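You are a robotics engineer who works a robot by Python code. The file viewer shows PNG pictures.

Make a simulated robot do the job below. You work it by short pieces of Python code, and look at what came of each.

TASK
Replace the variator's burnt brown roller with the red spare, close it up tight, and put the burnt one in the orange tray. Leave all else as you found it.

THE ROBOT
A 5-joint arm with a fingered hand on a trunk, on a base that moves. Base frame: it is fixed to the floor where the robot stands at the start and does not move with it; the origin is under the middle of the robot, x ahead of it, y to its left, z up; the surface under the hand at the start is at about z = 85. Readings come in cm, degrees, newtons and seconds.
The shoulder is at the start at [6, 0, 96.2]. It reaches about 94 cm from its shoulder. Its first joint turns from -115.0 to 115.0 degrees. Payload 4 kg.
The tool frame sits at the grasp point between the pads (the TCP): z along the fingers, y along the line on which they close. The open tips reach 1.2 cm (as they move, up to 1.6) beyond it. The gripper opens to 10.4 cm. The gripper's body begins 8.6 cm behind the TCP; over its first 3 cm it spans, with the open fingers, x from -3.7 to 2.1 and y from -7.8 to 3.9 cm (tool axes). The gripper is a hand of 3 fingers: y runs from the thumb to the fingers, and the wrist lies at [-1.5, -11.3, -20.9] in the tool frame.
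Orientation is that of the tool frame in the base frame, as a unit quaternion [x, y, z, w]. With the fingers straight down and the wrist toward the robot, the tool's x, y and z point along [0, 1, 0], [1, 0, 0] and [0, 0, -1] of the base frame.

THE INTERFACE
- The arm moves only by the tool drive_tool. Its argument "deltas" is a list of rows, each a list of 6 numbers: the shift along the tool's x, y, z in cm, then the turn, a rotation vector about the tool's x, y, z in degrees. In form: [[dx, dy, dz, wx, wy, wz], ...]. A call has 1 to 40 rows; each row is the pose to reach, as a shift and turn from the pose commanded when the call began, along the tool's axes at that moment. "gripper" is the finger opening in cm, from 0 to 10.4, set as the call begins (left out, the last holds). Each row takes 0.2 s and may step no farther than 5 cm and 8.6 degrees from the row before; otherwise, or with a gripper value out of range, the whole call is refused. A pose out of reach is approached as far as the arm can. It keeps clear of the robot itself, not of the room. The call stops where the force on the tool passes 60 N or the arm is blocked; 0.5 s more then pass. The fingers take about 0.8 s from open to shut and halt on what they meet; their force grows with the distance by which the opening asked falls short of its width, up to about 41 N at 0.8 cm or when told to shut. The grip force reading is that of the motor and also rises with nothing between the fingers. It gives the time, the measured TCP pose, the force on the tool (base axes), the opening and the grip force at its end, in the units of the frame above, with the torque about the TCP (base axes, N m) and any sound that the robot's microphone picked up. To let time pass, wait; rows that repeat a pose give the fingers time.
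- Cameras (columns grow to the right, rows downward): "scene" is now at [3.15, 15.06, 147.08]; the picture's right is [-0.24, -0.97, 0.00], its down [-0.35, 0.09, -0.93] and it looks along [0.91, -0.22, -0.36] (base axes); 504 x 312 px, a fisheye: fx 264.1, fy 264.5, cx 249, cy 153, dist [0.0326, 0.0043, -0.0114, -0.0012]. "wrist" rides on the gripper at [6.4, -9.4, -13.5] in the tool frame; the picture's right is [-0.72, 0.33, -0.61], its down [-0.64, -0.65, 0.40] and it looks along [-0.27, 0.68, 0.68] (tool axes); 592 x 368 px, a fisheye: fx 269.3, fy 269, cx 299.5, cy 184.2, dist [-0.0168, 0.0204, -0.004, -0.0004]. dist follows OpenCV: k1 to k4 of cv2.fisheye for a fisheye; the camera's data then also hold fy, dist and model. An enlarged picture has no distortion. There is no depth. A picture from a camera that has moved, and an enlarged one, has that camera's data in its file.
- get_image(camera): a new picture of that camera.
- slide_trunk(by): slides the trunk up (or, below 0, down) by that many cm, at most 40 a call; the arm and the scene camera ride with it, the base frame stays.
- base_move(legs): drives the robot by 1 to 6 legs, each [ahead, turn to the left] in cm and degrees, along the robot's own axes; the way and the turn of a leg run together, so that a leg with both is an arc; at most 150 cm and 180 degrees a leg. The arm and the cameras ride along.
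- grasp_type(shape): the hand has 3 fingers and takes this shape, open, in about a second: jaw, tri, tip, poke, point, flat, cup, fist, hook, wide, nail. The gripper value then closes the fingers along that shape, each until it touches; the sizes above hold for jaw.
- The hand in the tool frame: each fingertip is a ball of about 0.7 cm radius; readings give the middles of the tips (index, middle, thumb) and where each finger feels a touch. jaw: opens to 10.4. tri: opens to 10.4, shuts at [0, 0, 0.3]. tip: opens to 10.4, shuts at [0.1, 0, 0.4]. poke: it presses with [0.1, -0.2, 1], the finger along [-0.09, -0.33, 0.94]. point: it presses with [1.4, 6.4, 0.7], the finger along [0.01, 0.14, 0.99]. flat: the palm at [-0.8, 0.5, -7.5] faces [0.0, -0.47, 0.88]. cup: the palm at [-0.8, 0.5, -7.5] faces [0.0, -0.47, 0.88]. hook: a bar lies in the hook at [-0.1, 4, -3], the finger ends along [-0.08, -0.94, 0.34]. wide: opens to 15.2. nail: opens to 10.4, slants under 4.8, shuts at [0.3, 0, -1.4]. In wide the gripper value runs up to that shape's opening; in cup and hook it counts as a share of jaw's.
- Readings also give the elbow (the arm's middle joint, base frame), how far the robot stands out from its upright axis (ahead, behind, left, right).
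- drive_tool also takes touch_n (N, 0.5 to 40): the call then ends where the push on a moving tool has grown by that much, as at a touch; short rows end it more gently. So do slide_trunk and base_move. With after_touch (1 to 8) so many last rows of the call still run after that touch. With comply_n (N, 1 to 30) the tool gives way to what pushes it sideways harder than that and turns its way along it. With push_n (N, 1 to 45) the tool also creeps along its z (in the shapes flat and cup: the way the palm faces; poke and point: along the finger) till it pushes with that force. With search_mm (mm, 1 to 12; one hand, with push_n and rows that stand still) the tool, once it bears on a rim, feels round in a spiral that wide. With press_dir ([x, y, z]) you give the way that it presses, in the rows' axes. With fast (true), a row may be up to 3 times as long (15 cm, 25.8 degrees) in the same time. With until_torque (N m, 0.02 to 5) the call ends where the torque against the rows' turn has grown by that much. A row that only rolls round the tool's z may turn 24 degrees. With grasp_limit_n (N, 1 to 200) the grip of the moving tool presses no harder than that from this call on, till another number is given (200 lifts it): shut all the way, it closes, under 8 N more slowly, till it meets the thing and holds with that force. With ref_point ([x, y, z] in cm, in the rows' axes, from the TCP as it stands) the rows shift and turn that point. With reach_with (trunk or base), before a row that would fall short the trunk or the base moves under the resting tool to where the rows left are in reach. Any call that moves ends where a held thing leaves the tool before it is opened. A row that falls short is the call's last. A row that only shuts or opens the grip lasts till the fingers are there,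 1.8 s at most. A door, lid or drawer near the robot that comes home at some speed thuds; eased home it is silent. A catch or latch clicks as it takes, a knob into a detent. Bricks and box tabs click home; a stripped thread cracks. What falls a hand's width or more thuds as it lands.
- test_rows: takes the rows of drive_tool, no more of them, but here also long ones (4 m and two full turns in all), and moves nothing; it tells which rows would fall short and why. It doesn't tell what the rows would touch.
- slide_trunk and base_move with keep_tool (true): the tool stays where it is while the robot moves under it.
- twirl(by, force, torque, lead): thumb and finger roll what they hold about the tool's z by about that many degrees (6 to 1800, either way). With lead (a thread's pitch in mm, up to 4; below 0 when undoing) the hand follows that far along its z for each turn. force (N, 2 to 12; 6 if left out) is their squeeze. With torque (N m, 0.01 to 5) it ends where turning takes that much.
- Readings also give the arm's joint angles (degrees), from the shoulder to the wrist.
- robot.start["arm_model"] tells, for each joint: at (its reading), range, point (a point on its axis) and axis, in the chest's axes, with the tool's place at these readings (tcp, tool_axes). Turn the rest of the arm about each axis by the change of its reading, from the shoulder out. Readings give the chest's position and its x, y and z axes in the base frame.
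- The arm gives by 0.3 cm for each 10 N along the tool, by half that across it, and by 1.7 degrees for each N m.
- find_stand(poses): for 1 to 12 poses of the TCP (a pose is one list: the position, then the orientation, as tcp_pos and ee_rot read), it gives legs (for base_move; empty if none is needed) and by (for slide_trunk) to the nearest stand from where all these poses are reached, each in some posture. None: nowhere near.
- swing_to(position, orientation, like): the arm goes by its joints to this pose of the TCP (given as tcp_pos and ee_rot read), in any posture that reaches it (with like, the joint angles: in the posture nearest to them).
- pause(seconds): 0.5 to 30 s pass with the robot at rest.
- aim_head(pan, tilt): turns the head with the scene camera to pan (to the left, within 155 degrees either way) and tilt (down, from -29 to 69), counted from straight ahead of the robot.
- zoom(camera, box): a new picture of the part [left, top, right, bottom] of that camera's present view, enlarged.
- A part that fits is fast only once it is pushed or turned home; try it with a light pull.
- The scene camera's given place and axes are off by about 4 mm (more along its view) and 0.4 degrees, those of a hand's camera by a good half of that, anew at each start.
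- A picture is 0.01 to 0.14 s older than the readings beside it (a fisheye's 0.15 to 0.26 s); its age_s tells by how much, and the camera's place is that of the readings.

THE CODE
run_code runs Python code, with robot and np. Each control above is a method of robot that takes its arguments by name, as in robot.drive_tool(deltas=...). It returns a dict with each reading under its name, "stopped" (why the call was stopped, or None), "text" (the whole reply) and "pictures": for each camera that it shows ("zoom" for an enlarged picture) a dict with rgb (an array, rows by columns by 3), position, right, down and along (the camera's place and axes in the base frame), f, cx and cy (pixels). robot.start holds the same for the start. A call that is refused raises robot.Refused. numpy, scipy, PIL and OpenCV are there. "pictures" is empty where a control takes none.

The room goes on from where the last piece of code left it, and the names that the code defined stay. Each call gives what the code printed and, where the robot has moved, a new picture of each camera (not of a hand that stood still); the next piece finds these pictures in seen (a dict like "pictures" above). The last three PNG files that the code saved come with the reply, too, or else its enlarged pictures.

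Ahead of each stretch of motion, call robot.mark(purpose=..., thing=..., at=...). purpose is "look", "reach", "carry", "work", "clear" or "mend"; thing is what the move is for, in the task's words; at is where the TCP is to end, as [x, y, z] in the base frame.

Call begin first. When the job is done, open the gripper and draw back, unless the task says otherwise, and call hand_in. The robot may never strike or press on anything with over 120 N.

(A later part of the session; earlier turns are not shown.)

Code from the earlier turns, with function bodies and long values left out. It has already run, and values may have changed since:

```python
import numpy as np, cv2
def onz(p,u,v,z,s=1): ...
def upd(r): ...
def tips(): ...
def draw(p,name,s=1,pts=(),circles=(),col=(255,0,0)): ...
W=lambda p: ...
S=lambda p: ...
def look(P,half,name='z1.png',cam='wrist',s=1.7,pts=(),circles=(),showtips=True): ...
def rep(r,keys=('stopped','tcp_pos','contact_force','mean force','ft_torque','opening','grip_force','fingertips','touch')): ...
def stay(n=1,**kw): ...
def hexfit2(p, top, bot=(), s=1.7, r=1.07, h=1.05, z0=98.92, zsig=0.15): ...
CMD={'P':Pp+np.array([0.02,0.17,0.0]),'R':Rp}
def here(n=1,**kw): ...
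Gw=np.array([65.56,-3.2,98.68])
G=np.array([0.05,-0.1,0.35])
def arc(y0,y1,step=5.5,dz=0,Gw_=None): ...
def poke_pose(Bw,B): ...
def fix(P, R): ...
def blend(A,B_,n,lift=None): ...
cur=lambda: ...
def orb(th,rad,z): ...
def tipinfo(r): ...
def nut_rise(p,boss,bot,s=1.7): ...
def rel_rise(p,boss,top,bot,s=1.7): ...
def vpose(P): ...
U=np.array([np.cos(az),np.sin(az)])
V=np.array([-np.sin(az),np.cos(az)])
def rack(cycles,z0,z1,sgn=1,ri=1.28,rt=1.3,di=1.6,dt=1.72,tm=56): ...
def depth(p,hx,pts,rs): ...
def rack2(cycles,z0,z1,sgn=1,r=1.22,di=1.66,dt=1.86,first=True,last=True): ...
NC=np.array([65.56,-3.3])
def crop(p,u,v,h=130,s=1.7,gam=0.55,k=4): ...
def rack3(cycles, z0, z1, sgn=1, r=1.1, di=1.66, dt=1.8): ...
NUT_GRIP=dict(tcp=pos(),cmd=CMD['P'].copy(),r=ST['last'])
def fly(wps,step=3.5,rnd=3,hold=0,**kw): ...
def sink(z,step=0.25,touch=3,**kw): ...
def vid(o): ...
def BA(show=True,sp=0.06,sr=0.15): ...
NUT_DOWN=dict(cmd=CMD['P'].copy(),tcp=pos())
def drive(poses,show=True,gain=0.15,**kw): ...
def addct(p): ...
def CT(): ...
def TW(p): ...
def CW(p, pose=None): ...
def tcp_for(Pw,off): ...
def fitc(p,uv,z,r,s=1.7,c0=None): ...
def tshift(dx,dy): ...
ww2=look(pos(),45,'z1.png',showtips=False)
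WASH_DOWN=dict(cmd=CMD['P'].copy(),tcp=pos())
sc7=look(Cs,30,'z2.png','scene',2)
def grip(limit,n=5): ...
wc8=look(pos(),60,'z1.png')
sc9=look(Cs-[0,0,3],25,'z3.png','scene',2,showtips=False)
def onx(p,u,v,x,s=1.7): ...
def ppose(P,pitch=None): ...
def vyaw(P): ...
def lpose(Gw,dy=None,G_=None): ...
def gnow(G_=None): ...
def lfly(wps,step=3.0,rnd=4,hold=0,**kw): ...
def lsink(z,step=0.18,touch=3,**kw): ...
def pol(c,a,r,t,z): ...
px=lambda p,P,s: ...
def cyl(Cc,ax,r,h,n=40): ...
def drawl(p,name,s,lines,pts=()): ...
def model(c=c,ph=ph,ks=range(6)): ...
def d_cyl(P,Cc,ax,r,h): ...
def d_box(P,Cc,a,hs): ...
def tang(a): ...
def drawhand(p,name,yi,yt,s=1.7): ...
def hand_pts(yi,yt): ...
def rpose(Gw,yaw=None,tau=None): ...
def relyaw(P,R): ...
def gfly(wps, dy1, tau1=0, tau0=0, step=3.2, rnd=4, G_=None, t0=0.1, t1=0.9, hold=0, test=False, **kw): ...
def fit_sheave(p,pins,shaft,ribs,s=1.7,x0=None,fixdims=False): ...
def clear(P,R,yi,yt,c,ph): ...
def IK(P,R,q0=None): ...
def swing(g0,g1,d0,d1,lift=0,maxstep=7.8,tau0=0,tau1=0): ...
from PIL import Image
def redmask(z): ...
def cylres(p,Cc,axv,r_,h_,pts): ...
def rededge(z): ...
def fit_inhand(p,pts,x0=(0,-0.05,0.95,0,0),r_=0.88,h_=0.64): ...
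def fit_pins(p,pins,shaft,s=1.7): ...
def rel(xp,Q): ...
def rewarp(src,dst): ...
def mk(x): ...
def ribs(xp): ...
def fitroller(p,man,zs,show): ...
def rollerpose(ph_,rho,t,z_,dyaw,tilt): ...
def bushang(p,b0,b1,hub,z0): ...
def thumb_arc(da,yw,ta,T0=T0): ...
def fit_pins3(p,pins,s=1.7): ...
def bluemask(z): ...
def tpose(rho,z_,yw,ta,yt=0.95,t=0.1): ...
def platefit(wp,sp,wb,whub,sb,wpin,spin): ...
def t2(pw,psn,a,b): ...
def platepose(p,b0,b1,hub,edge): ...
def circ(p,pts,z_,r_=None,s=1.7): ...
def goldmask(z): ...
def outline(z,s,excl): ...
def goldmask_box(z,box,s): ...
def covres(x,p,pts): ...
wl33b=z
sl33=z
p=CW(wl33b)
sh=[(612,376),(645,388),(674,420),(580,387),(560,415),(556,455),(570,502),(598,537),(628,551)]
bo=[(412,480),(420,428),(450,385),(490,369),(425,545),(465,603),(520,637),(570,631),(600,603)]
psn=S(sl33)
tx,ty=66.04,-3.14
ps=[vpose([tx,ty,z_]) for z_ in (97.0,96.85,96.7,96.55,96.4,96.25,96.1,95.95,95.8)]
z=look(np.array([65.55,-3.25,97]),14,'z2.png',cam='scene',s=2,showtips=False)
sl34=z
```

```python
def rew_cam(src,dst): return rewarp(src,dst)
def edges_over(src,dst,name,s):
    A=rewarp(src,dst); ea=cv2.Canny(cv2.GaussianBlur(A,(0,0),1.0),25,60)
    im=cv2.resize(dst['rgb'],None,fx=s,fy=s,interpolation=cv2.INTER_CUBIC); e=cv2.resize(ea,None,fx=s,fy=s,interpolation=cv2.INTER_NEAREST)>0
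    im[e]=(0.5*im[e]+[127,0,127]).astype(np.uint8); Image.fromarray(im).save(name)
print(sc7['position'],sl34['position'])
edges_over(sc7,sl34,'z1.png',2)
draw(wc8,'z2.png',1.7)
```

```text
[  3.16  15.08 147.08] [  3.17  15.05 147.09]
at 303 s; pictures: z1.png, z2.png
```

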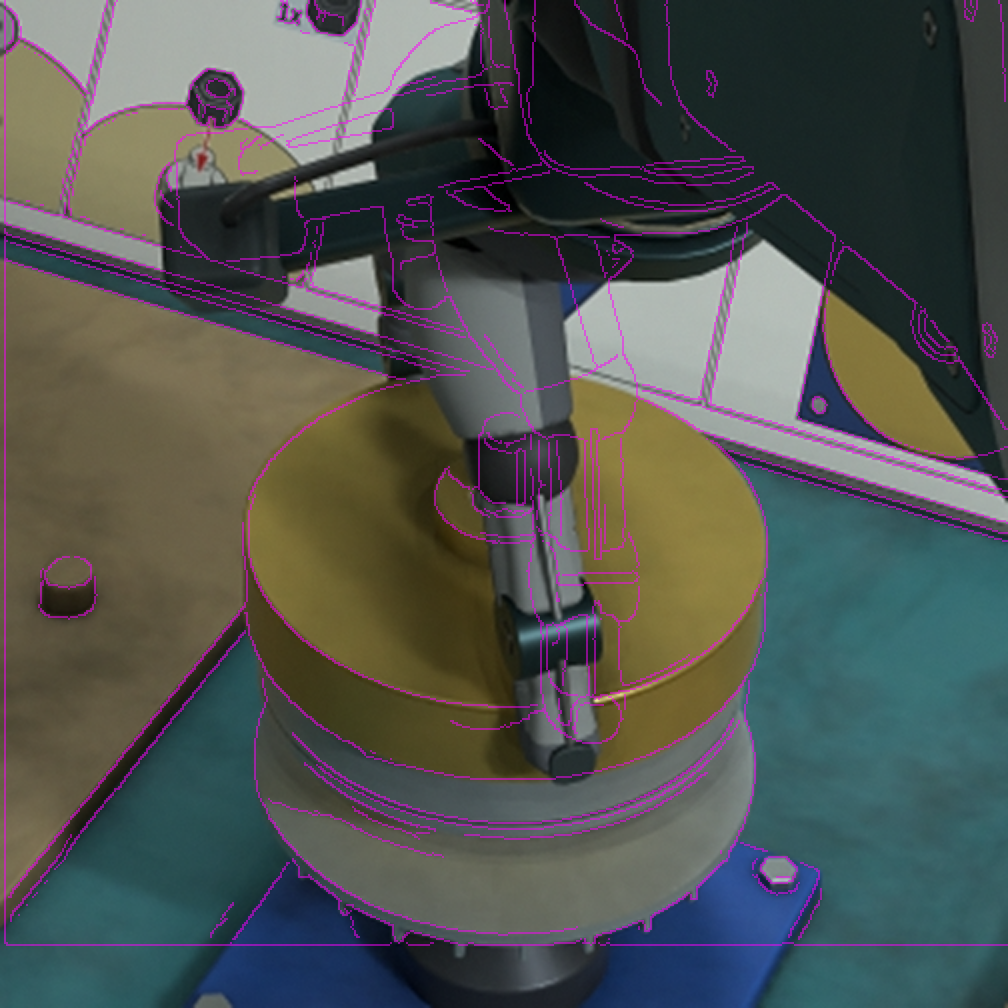

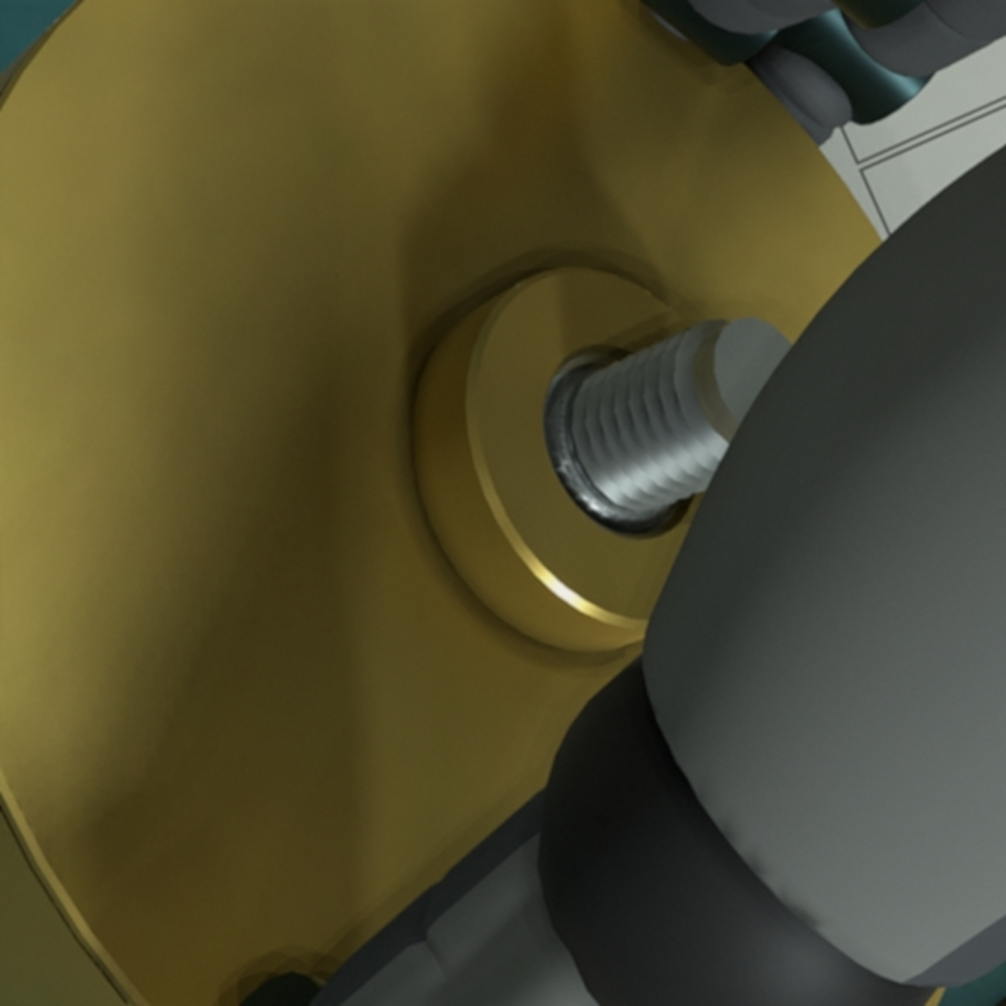

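```python
P0=CMD['P'].copy()
robot.mark(purpose='clear',thing='variator cover',at=[float(P0[0]),float(P0[1]),100.5])
ps=[vpose(P0)]*2+[vpose(P0+[-0.25,0,dz]) for dz in (0.3,1.2,2.5,3.8)]
r=drive(ps,gripper=12.6,gain=0)
robot.mark(purpose='reach',thing='washer',at=[float(v) for v in WASH_DOWN['cmd']])
r=fly([CMD['P']+[0,-1.0,1.6],[64.3,-17,100.5],[63.6,-20.8,91.8]],step=3.0,rnd=4)
r=upd(robot.grasp_type(shape='tri')); rep(r)
z=look(np.array([63.9,-21,87.0]),45,'z1.png',showtips=False); wl35=z
z=look(np.array([65.55,-3.25,97]),14,'z2.png',cam='scene',s=2,showtips=False); sl35=z
print(WASH_DOWN)
draw(ww2,'z3.png',1.7)
```

```text
err [-0.04 -0.05 -0.06] [ 0.08 -0.08 -0.07]
t 305.5 yaw -4.3 {'tcp_pos': [65.75, -3.19, 100.22], 'contact_force': [0.2, 0.1, -0.4], 'ft_torque': [-0.01, 0.0, 0.0], 'opening': 12.63, 'grip_force': 0.1, 'fingertips': [[0.57, 6.92, -0.46], [-1.13, 7.01, -0.26], [0.0, -7.01, -0.54]]} []
   err [ 0.06  0.09 -0.07] [-0.19 -0.13 -0.16]
t 308.4 yaw -21.0 {'tcp_pos': [63.66, -20.71, 91.73], 'contact_force': [-0.5, 0.0, 0.3], 'ft_torque': [0.01, -0.01, -0.04], 'opening': 12.63, 'grip_force': 0.0, 'fingertips': [[0.57, 6.92, -0.46], [-1.13, 7.01, -0.26], [0.0, -7.01, -0.54]]} []
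t 309.3 yaw -21.0 {'tcp_pos': [63.66, -20.75, 91.74], 'contact_force': [-0.3, -0.3, -0.1], 'ft_torque': [0.01, 0.01, 0.02], 'opening': 10.18, 'grip_force': 0.0, 'fingertips': [[0.95, 5.82, 0.32], [-0.97, 5.95, 0.47], [0.13, -6.01, 0.2]]} []
{'cmd': array([ 63.58, -20.78,  87.18]), 'tcp': array([ 63.62, -20.86,  87.18])}
at 309 s; pictures: scene, wrist, z1.png, z2.png, z3.png
```

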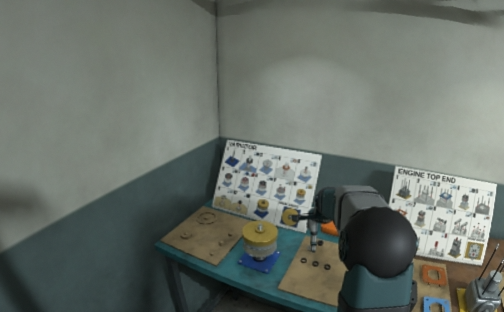

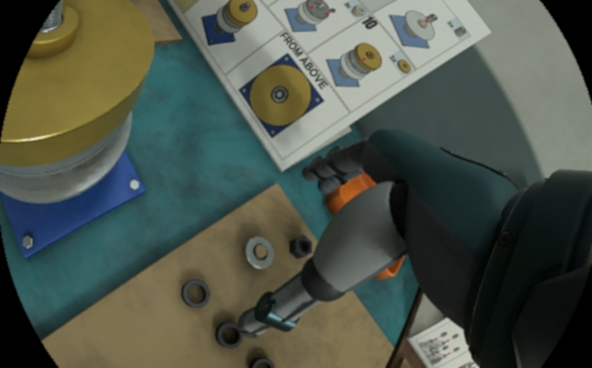

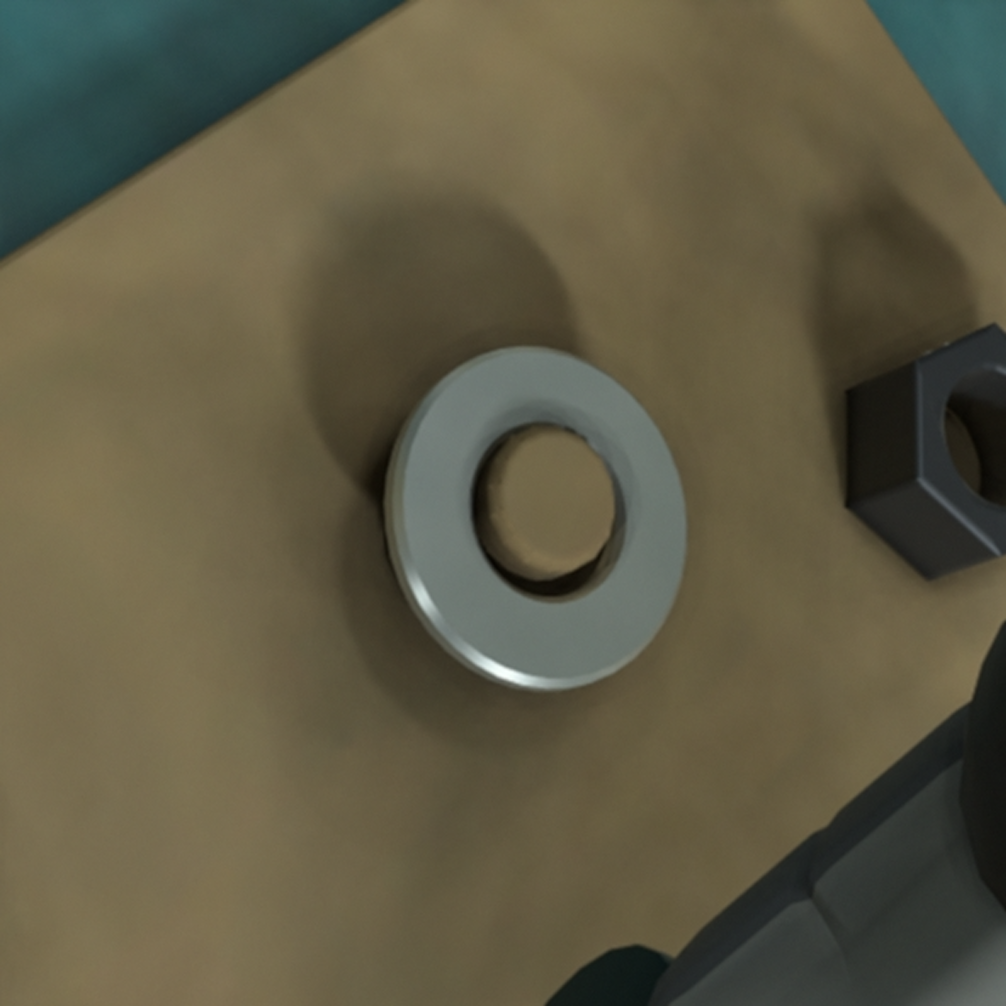

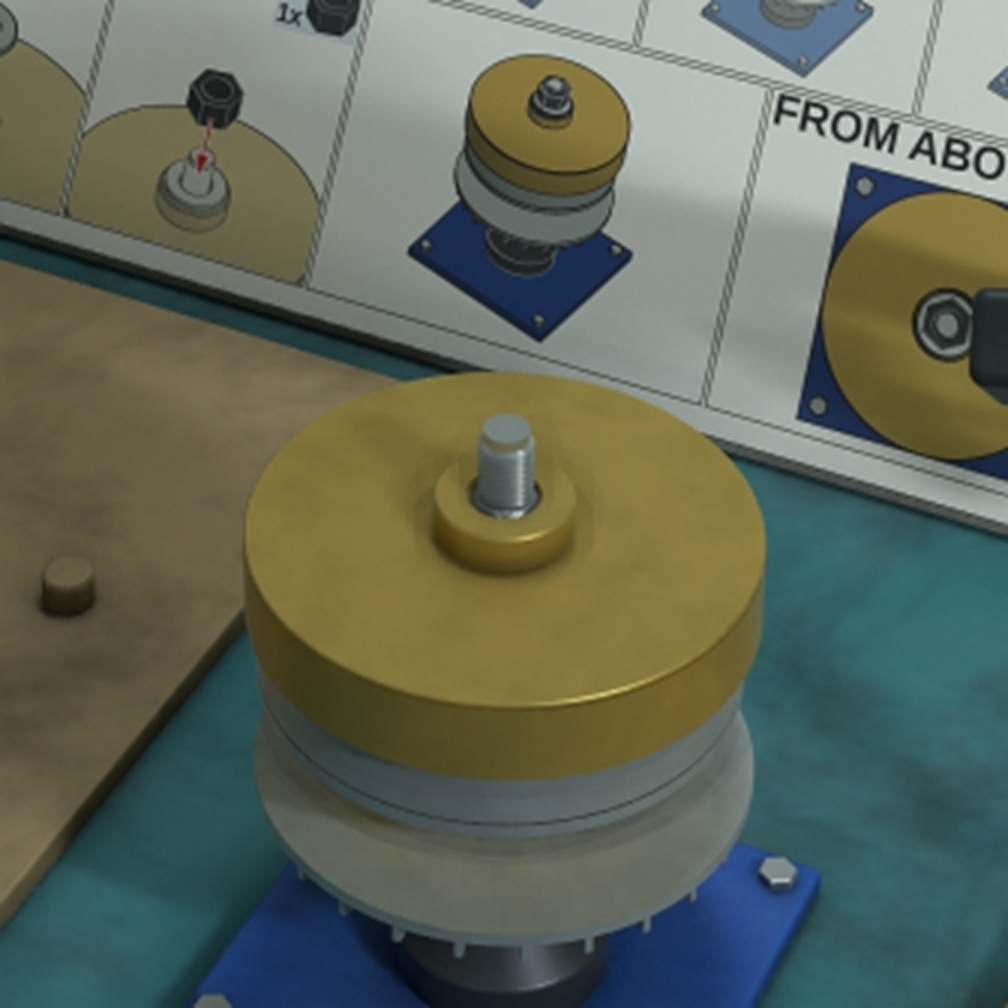

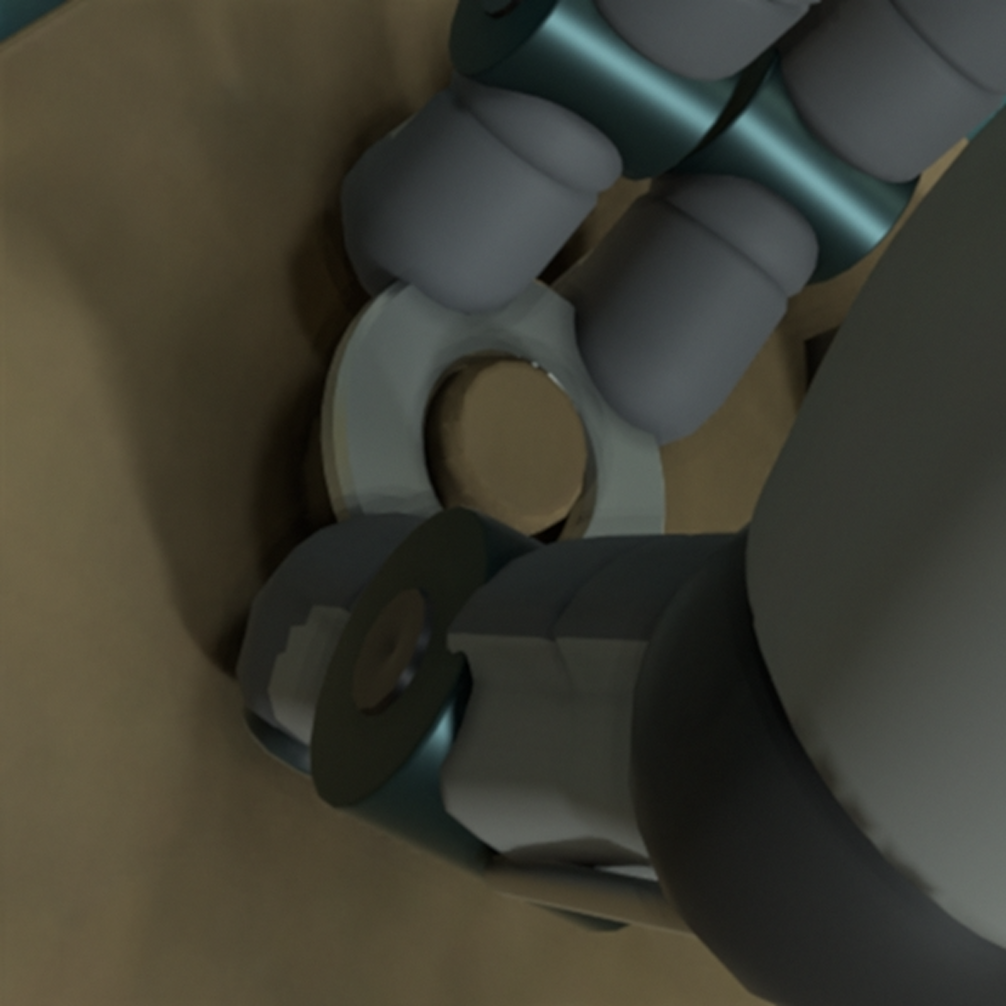

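```python
p=CW(wl35)
wc_,_=circ(p,[(535,348),(600,370),(660,430),(686,520),(672,600),(625,660),(550,680),(480,650),(425,585),(404,500),(420,425),(465,370)],86.98); print(wc_,_)
Pg=np.array([wc_[0]-0.05,wc_[1]+0.06,87.2]); print(Pg)
r=drive([vpose([Pg[0],Pg[1],z_]) for z_ in (91.4,90.7,89.8,88.9,88.2)],gripper=3.5,gain=0.1)
r=sink(87.2,step=0.3,touch=3)
r=grip(16,4)
z=look(np.array([63.75,-20.9,87.0]),45,'z1.png',showtips=False); wl36=z
```

```text
[ 63.7  -21.     1.28] 0.017
[ 63.65 -20.94  87.2 ]
   err [-0.11 -0.01 -0.13] [-0.12 -0.22 -0.1 ]
t 310.8 yaw -21.2 {'tcp_pos': [63.54, -20.95, 88.07], 'contact_force': [-0.3, -0.3, 0.1], 'ft_torque': [0.01, 0.0, 0.01], 'opening': 3.91, 'grip_force': 4.2, 'fingertips': [[0.88, 2.44, 0.45], [-0.89, 2.36, 0.35], [-0.04, -2.89, 0.27]]} []
   err [-0.15  0.04 -0.14] [-0.12 -0.22 -0.11]
t 312.1 yaw -21.2 {'tcp_pos': [63.49, -20.9, 87.06], 'contact_force': [-0.4, 0.5, 0.2], 'ft_torque': [0.0, -0.02, 0.0], 'opening': 3.49, 'grip_force': 0.1, 'fingertips': [[0.88, 2.44, 0.45], [-0.87, 2.47, 0.37], [0.03, -2.43, 0.36]]} []
   err [-0.08  0.05 -0.14] [-0.11 -0.2  -0.1 ]
t 313.7 yaw -21.2 {'tcp_pos': [63.54, -20.89, 87.05], 'contact_force': [1.4, -0.4, 0.4], 'mean force': [0.82, -0.04, 0.07], 'ft_torque': [-0.02, -0.01, -0.05], 'opening': 2.08, 'grip_force': 11.6, 'fingertips': [[0.74, 1.62, 0.28], [-0.96, 1.52, 0.37], [0.07, -1.41, 0.24]], 'touch': [[0.51, 1.11, 0.36], [-0.87, 1.19, 0.3], [0.1, -1.1, 0.18]]} []
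at 314 s; pictures: scene, wrist, z1.png
```

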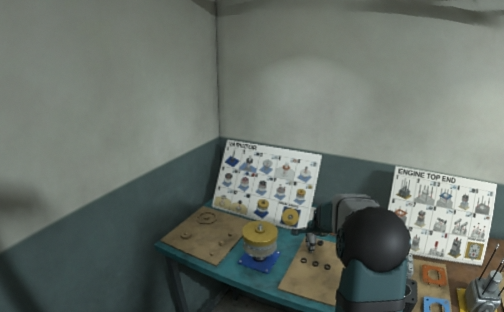

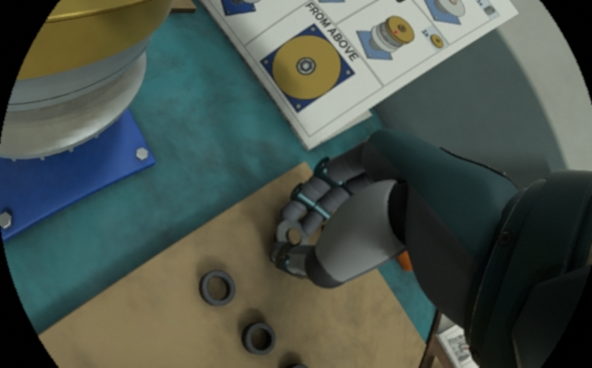

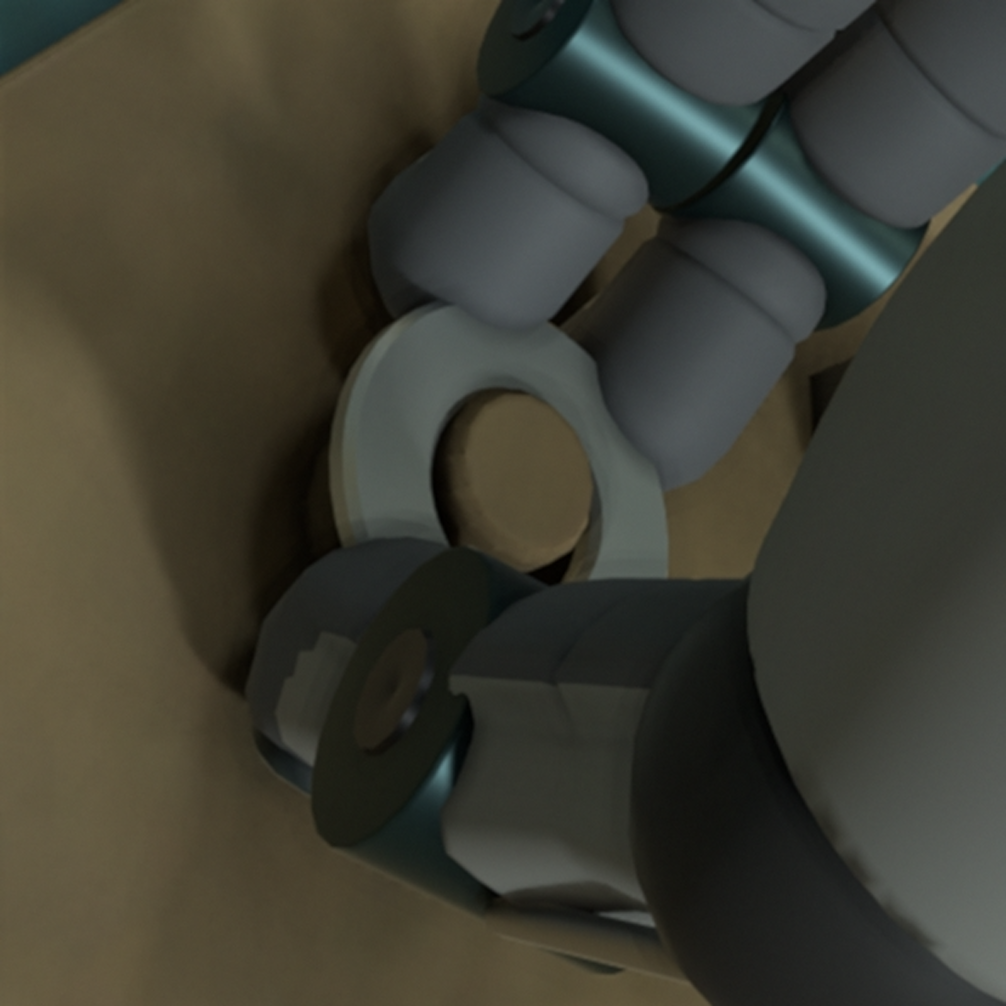

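```python
P0=CMD['P'].copy()
robot.mark(purpose='carry',thing='washer',at=[65.52,-3.25,98.3])
r=fly([P0+[0,0,7],[64.3,-15,101.3],[65.4,-4.2,101.3],[65.55,-3.25,100.3]],step=2.6,rnd=4,hold=2)
z=look(np.array([65.6,-3.25,99.6]),45,'z1.png',showtips=False); wl37=z
```

```text
err [-0.11 -0.04 -0.02] [-0.24  0.09  0.29]
t 317.6 yaw -4.8 {'tcp_pos': [65.44, -3.29, 100.28], 'contact_force': [0.3, -0.2, -0.3], 'mean force': [0.1, -0.15, -0.34], 'ft_torque': [0.01, 0.01, 0.02], 'opening': 1.9, 'grip_force': 10.9, 'fingertips': [[1.01, 1.43, 0.28], [-0.91, 1.61, 0.33], [0.0, -1.6, 0.09]], 'touch': [[0.6, 1.04, 0.31], [-0.82, 1.1, 0.3], [-0.13, -1.24, 0.17]]} []
at 318 s; pictures: scene, wrist, z1.png
```

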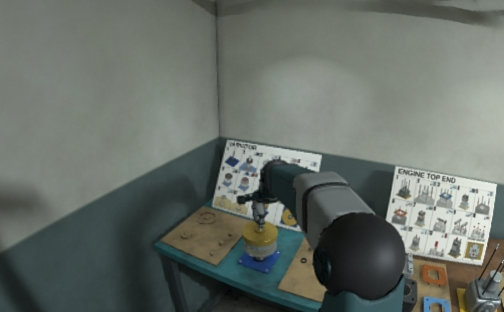

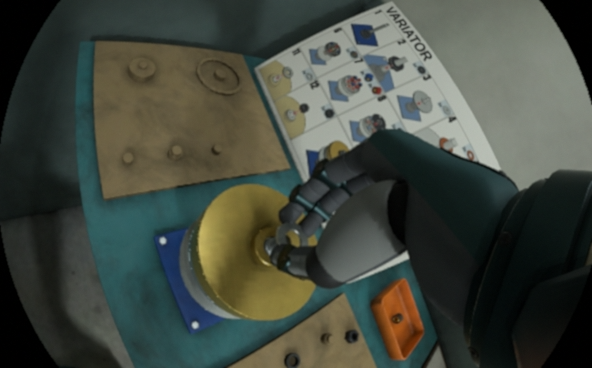

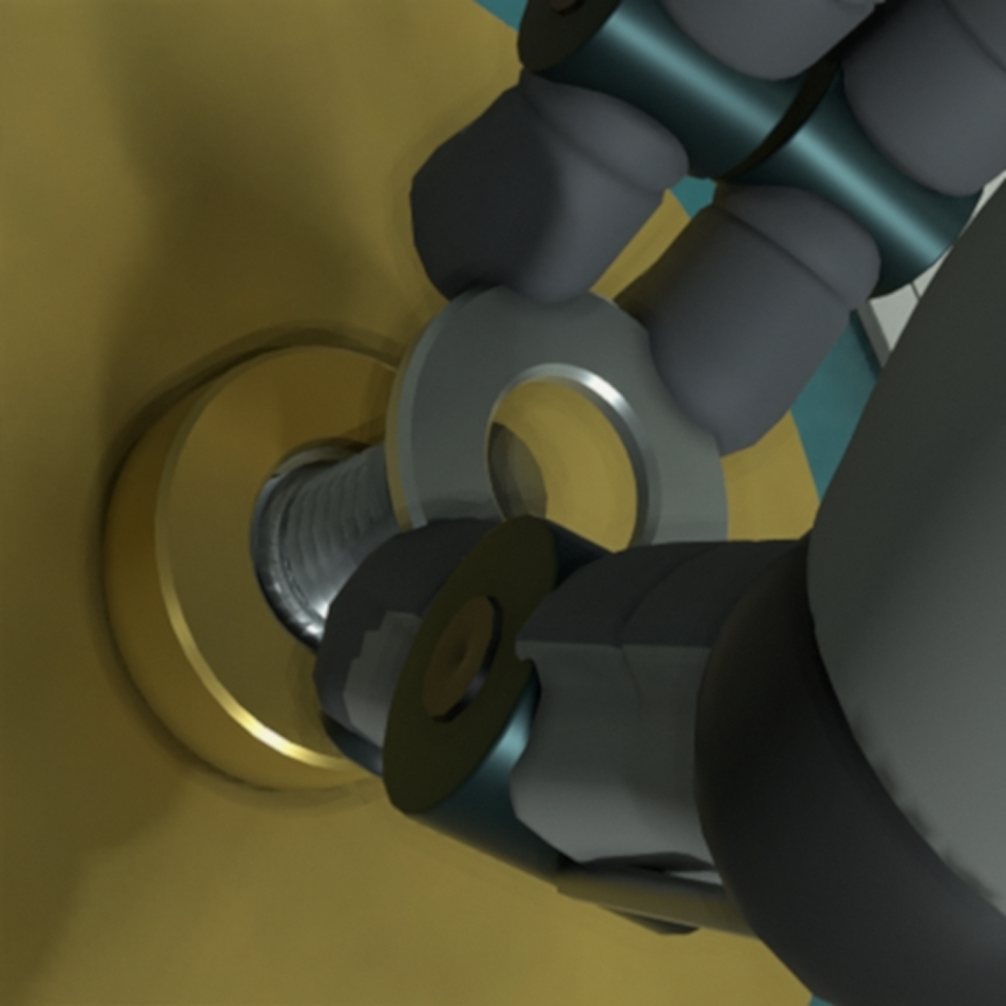

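```python
p=CW(wl37); zc=CMD['P'][2]; print(CMD['P'])
hole=[(486,440),(495,395),(520,372),(555,363),(600,376),(640,420),(660,480),(655,540),(497,495)]
outer=[(412,440),(418,380),(445,325),(480,292),(620,308),(720,460),(727,520),(425,515)]
for dz in (0.1,0.2,0.3): print(dz,circ(p,hole,zc-dz),circ(p,outer,zc-dz))
print('shaft',circ(p,[(497,423),(520,438),(537,465),(546,495),(546,512)],99.17,0.515))
print('boss',circ(p,[(320,346),(250,360),(195,410),(165,490),(168,580),(200,660),(260,730),(330,760),(385,360)],97.58))
```

```text
[ 65.53  -3.26 100.3 ]
0.1 (array([65.49, -3.35,  0.7 ]), np.float64(0.029)) (array([65.49, -3.34,  1.25]), np.float64(0.018))
0.2 (array([65.56, -3.41,  0.7 ]), np.float64(0.029)) (array([65.56, -3.4 ,  1.26]), np.float64(0.018))
0.3 (array([65.62, -3.46,  0.71]), np.float64(0.029)) (array([65.62, -3.45,  1.27]), np.float64(0.018))
shaft (array([65.6 , -3.32]), np.float64(0.007))
boss (array([65.59, -3.26,  1.47]), np.float64(0.01))
at 318 s; pictures: none, as the robot has not moved
```

```python
tx,ty=65.55,-3.16
ps=[vpose([tx,ty,z_]) for z_ in (100.05,99.8,99.6,99.4,99.2,99.0,98.8,98.6,98.42,98.26,98.12,98.0,97.9)]
r=drive(ps,touch_n=3,gain=0.1)
z=look(np.array([65.6,-3.25,98.5]),45,'z1.png',showtips=False); wl38=z
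```

```text
cmd [65.55 -3.16 98.79]
t 320.2 yaw -4.4 {'stopped': "stopped in row 10: the force on the tool changed by as much as was asked; the commanded pose now lies on the row's line, as far along as the tool got", 'tcp_pos': [65.47, -3.18, 98.79], 'contact_force': [-0.2, 0.3, 0.9], 'ft_torque': [-0.01, 0.0, 0.01], 'opening': 1.86, 'grip_force': 13.9, 'fingertips': [[0.81, 1.4, 0.29], [-1.0, 1.51, 0.36], [0.12, -1.37, 0.11]], 'touch': [[0.66, 0.9, 0.3], [-0.72, 1.13, 0.54], [-0.01, -1.31, 0.17]]} []
at 320 s; pictures: scene, wrist, z1.png
```

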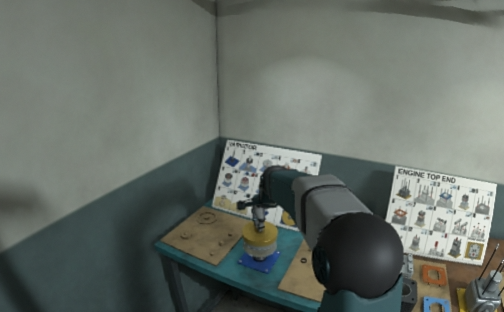

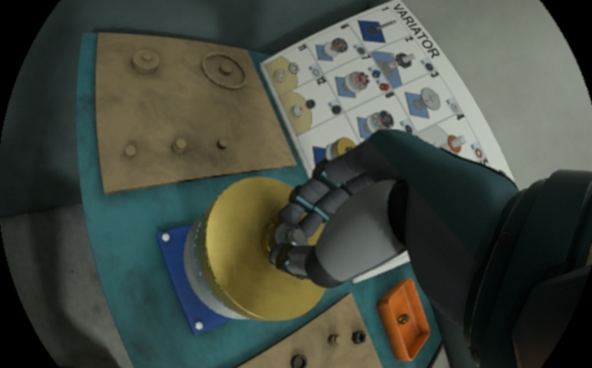

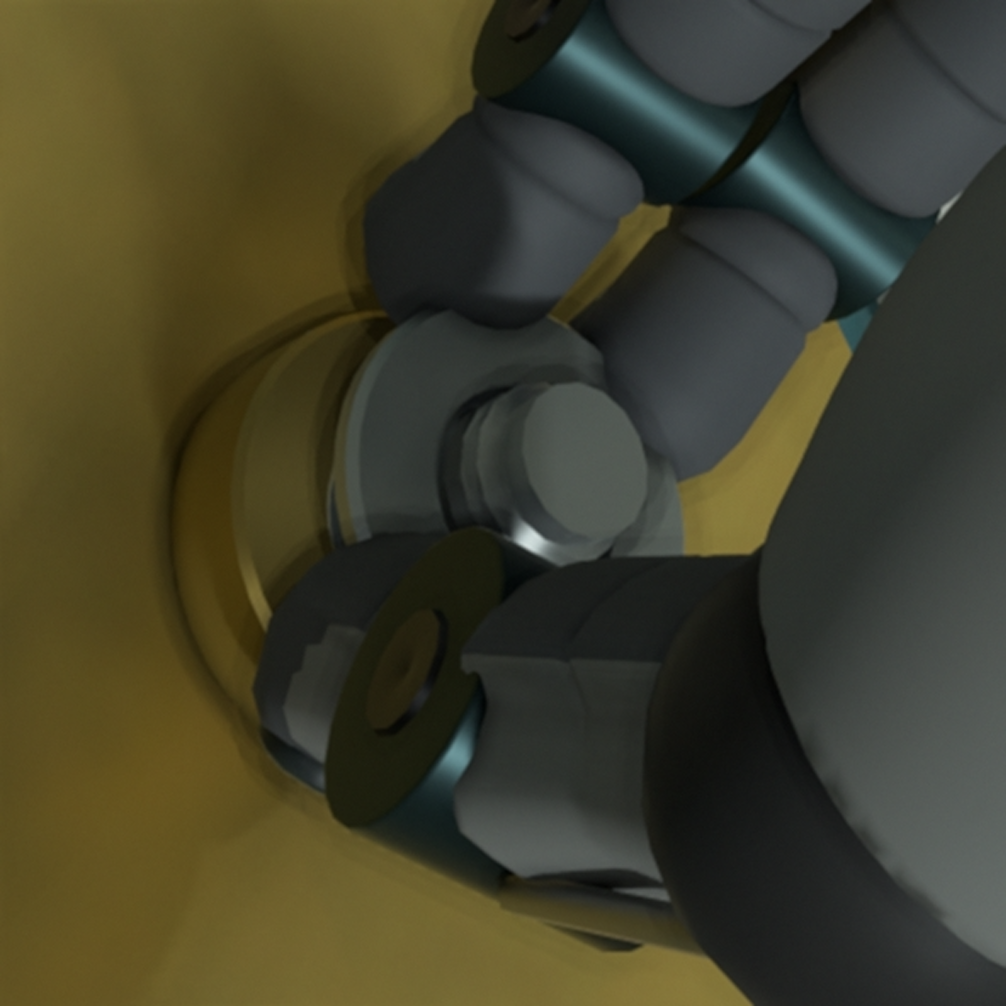

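```python
P0=CMD['P'].copy()
robot.mark(purpose='clear',thing='washer',at=[float(P0[0]),float(P0[1]),101.0])
ps=[vpose(P0)]*3+[vpose(P0+[0,0,dz]) for dz in (0.3,1.0,1.8,2.3)]
r=drive(ps,gripper=3.6,gain=0)
z=look(np.array([65.6,-3.25,98.3]),45,'z1.png',showtips=False); wl39=z
```

```text
err [-0.06 -0.12 -0.05] [-0.17 -0.16 -0.04]
t 322.8 yaw -4.4 {'tcp_pos': [65.49, -3.28, 101.04], 'contact_force': [0.8, 0.8, -0.2], 'ft_torque': [0.01, 0.01, 0.0], 'opening': 3.71, 'grip_force': 0.1, 'fingertips': [[0.89, 2.37, 0.29], [-0.88, 2.49, 0.42], [0.01, -2.61, 0.31]]} []
at 323 s; pictures: scene, wrist, z1.png
```

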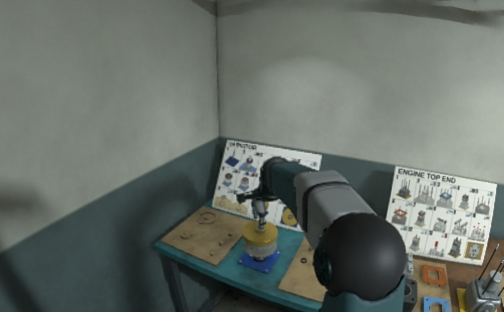

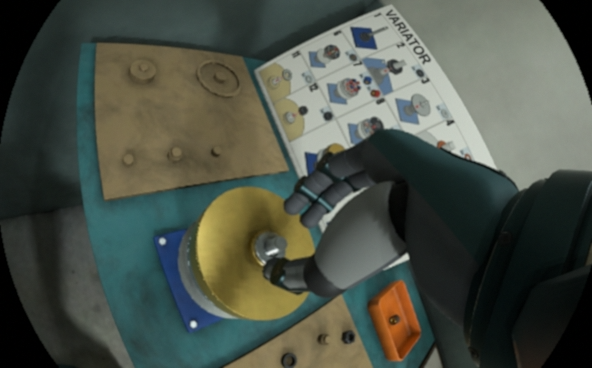

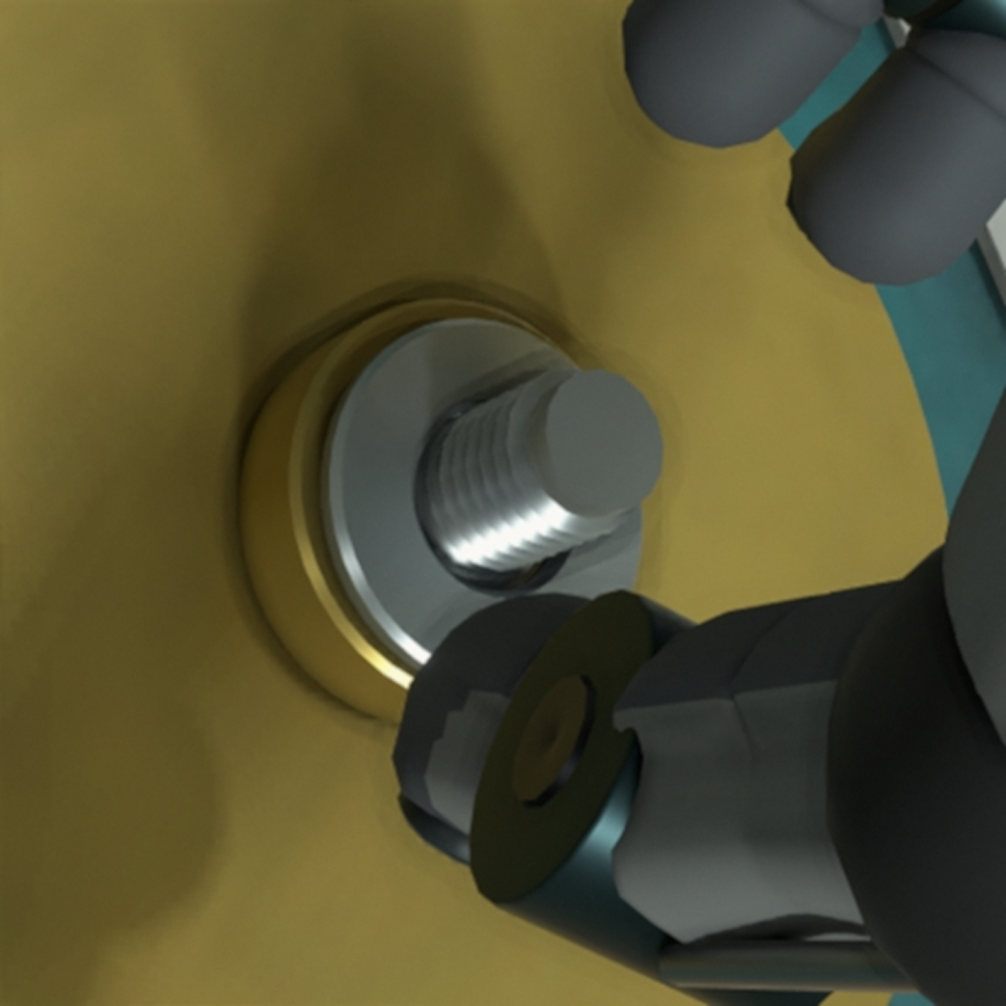

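```python
robot.mark(purpose='reach',thing='nut',at=[float(v) for v in NUT_DOWN['cmd']])
r=fly([CMD['P']+[0,-2.5,0.8],[65.6,-21,99.5],[65.6,-25.6,91.2]],step=3.2,rnd=5)
r=upd(robot.grasp_type(shape='tip')); rep(r)
z=look(np.array([65.7,-25.7,86.5]),35,'z1.png',showtips=False); wl40=z
z=look(np.array([65.55,-3.25,97]),14,'z2.png',cam='scene',s=2,showtips=False); sl40=z
print(NUT_DOWN, {k:(v if k!='r' else v['text'][:400]) for k,v in NUT_GRIP.items()})
print(G,Gw,NC,U,V)
```

```text
err [-0.08  0.05 -0.29] [-0.1  -0.06 -0.1 ]
t 325.8 yaw -24.4 {'tcp_pos': [65.52, -25.55, 90.91], 'contact_force': [0.2, 0.4, -0.7], 'ft_torque': [0.02, -0.02, -0.03], 'opening': 3.71, 'grip_force': 0.1, 'fingertips': [[0.89, 2.37, 0.29], [-0.88, 2.49, 0.42], [0.01, -2.61, 0.31]]} []
t 326.7 yaw -24.4 {'tcp_pos': [65.5, -25.55, 90.93], 'contact_force': [0.0, -0.2, 0.0], 'ft_torque': [0.01, 0.0, 0.0], 'opening': 9.87, 'grip_force': 0.1, 'fingertips': [[0.1, 5.74, 0.31], [-0.96, -0.43, -4.49], [0.03, -5.88, 0.21]]} []
{'cmd': array([ 65.53, -25.64,  86.96]), 'tcp': array([ 65.53, -25.64,  86.96])} {'tcp': array([65.61, -3.12, 99.26]), 'cmd': array([65.64, -3.31, 99.35]), 'r': 't: 78.1\ntcp_pos: [65.61, -3.12, 99.26]\nee_rot: [0.735, 0.678, -0.001, 0.0]\ncontact_force: [-1.8, 0.5, 0.7]\nmean force: [-0.62, 0.15, 0.23]\nft_torque: [-0.01, -0.01, -0.02]\nopening: 1.41\ngrip_force: 8.9\nshape: tip\nfingertips: [[0.02, 1.38, 0.44], [-0.94, -0.37, -5.31], [0.0, -1.51, 0.25]]\ntouch: [[0.08, 0.9, 0.37], -, [0.07, -1.0, 0.31]]\njoint angles: [4.5, 16.9, 0.0, 91.0, 0.0, 35.1, 0.1]\nelbow: ['}
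[ 0.05 -0.1   0.35] [65.56 -3.2  98.68] [65.56 -3.3 ] [ 1.   -0.08] [0.08 1.  ]
at 327 s; pictures: scene, wrist, z1.png, z2.png
```

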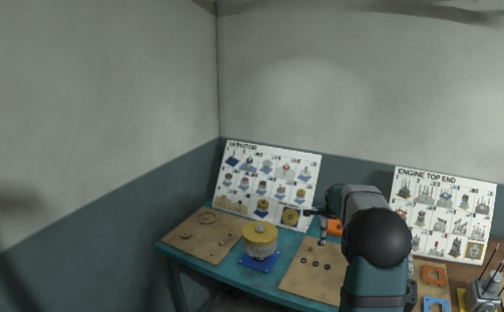

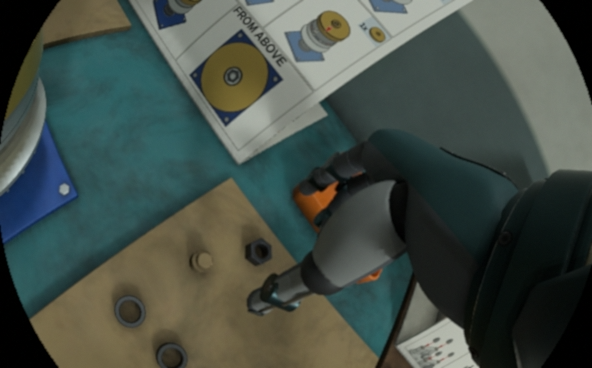

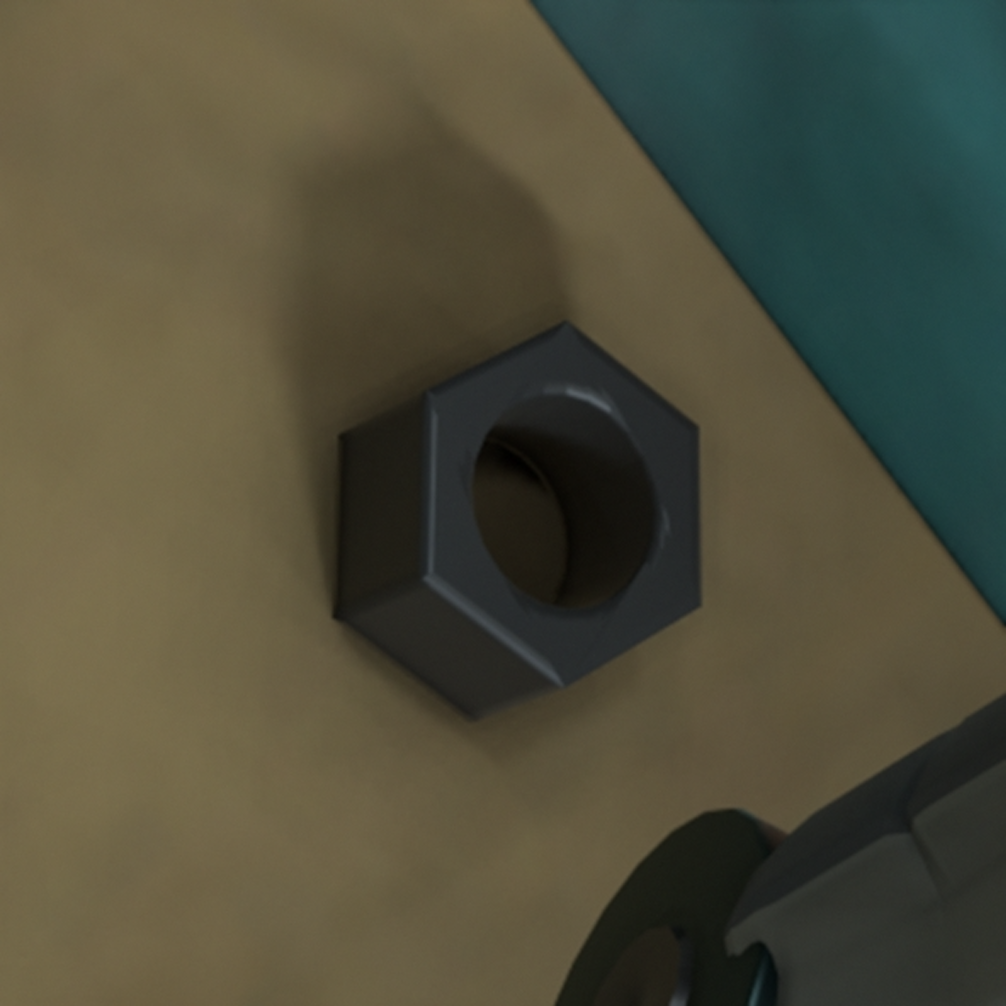

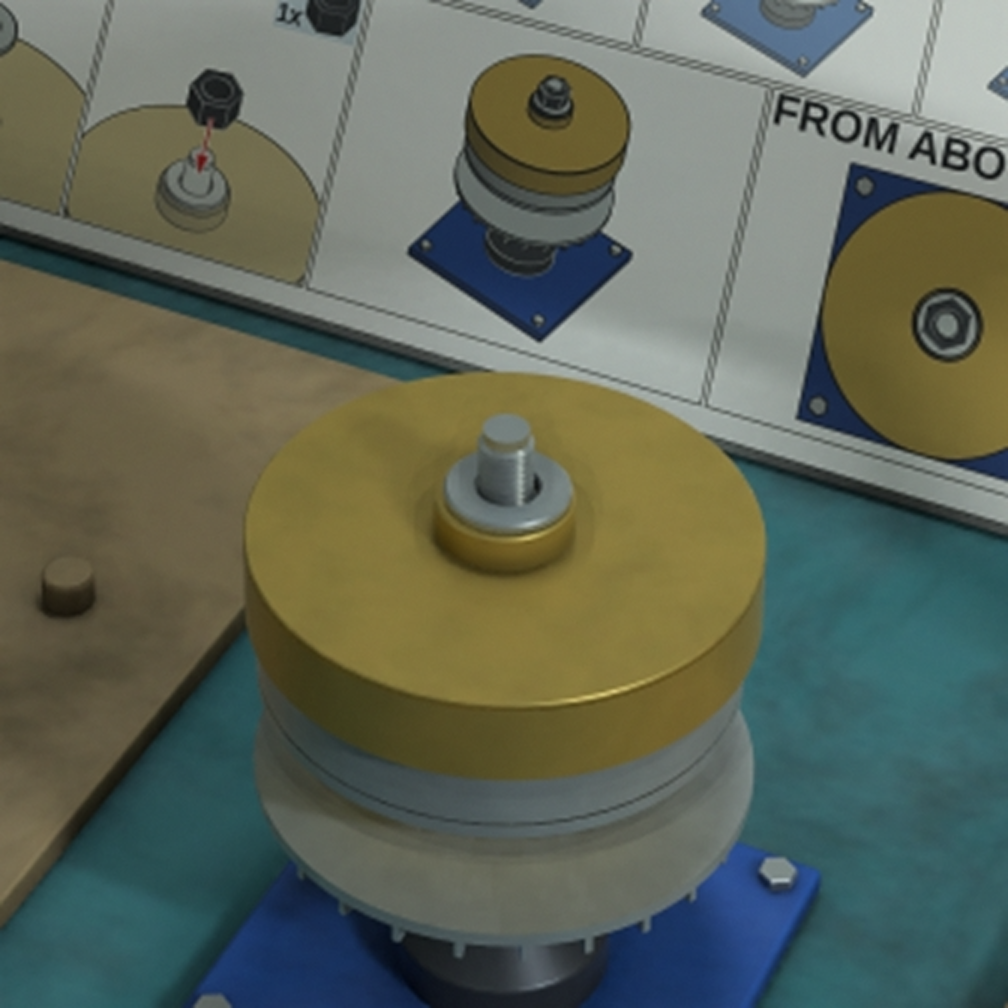

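```python
p=CW(wl40)
Q=np.array([onz(p,u,v,86.8,1.7) for u,v in [(566,321),(698,426),(701,604),(563,686),(428,578),(430,395)]]); cen=Q.mean(0)
ang=np.degrees(np.arctan2(Q[:,1]-cen[1],Q[:,0]-cen[0])); print(cen,ang%60,np.linalg.norm(Q-cen,axis=1),vyaw(cen),(vyaw(cen)+30)%60)
Q2=np.array([onz(W(wl40),u,v,86.8,1.7) for u,v in [(566,321),(698,426),(701,604),(563,686),(428,578),(430,395)]]); print(Q2.mean(0))
```

```text
[ 65.65 -25.67  86.8 ] [5.19 5.03 4.84 3.66 5.17 5.22] [1.09 1.08 1.08 1.09 1.06 1.07] -24.531752353421737 5.468247646578263
[ 65.53 -25.75  86.8 ]
at 327 s; pictures: none, as the robot has not moved
```

```python
cen=np.array([65.62,-25.7,86.8]); P_,R_=vpose(cen); Pg=cen-R_.apply([0.03,-0.06,0]); print(Pg)
r=drive([vpose([Pg[0],Pg[1],z_]) for z_ in (90.8,90.1,89.2,88.4,87.8)],gripper=3.0,gain=0.1)
r=sink(87.0,step=0.22,touch=2.5)
r=grip(9,4)
z=look(np.array([65.62,-25.7,86.6]),35,'z1.png',showtips=False); wl41=z
```

```text
[ 65.66 -25.75  86.8 ]
   err [ 0.05 -0.06 -0.08] [-0.19 -0.12 -0.2 ]
t 328.2 yaw -24.4 {'tcp_pos': [65.71, -25.81, 87.72], 'contact_force': [0.8, 0.7, -0.1], 'ft_torque': [0.03, -0.02, -0.03], 'opening': 3.03, 'grip_force': 0.1, 'fingertips': [[-0.04, 2.23, 0.4], [-0.76, -0.39, -4.72], [0.05, -2.51, 0.28]]} []
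   err [0.04 0.01 0.04] [-0.19 -0.12 -0.2 ]
t 329.2 yaw -24.4 {'tcp_pos': [65.71, -25.75, 87.04], 'contact_force': [-0.4, -0.1, 2.7], 'ft_torque': [-0.01, -0.01, -0.01], 'opening': 2.89, 'grip_force': 0.1, 'fingertips': [[-0.04, 2.23, 0.4], [-0.91, -0.41, -4.72], [-0.02, -2.28, 0.34]], 'touch': [[0.27, 2.34, 1.19], None, [0.41, -2.53, 1.19]]} []
   err [ 0.18 -0.15  0.06] [-0.33 -0.08 -0.08]
t 330.5 yaw -24.5 {'tcp_pos': [65.85, -25.91, 87.06], 'contact_force': [0.5, 0.0, 3.6], 'mean force': [1.11, -0.76, 3.76], 'ft_torque': [-0.02, -0.09, 0.0], 'opening': 1.24, 'grip_force': 9.5, 'fingertips': [[0.1, 1.4, 0.42], [-0.89, -0.51, -4.97], [-0.05, -1.48, 0.28]], 'touch': [[0.13, 1.06, 0.66], None, [0.0, -1.02, 0.27]]} []
at 331 s; pictures: scene, wrist, z1.png
```

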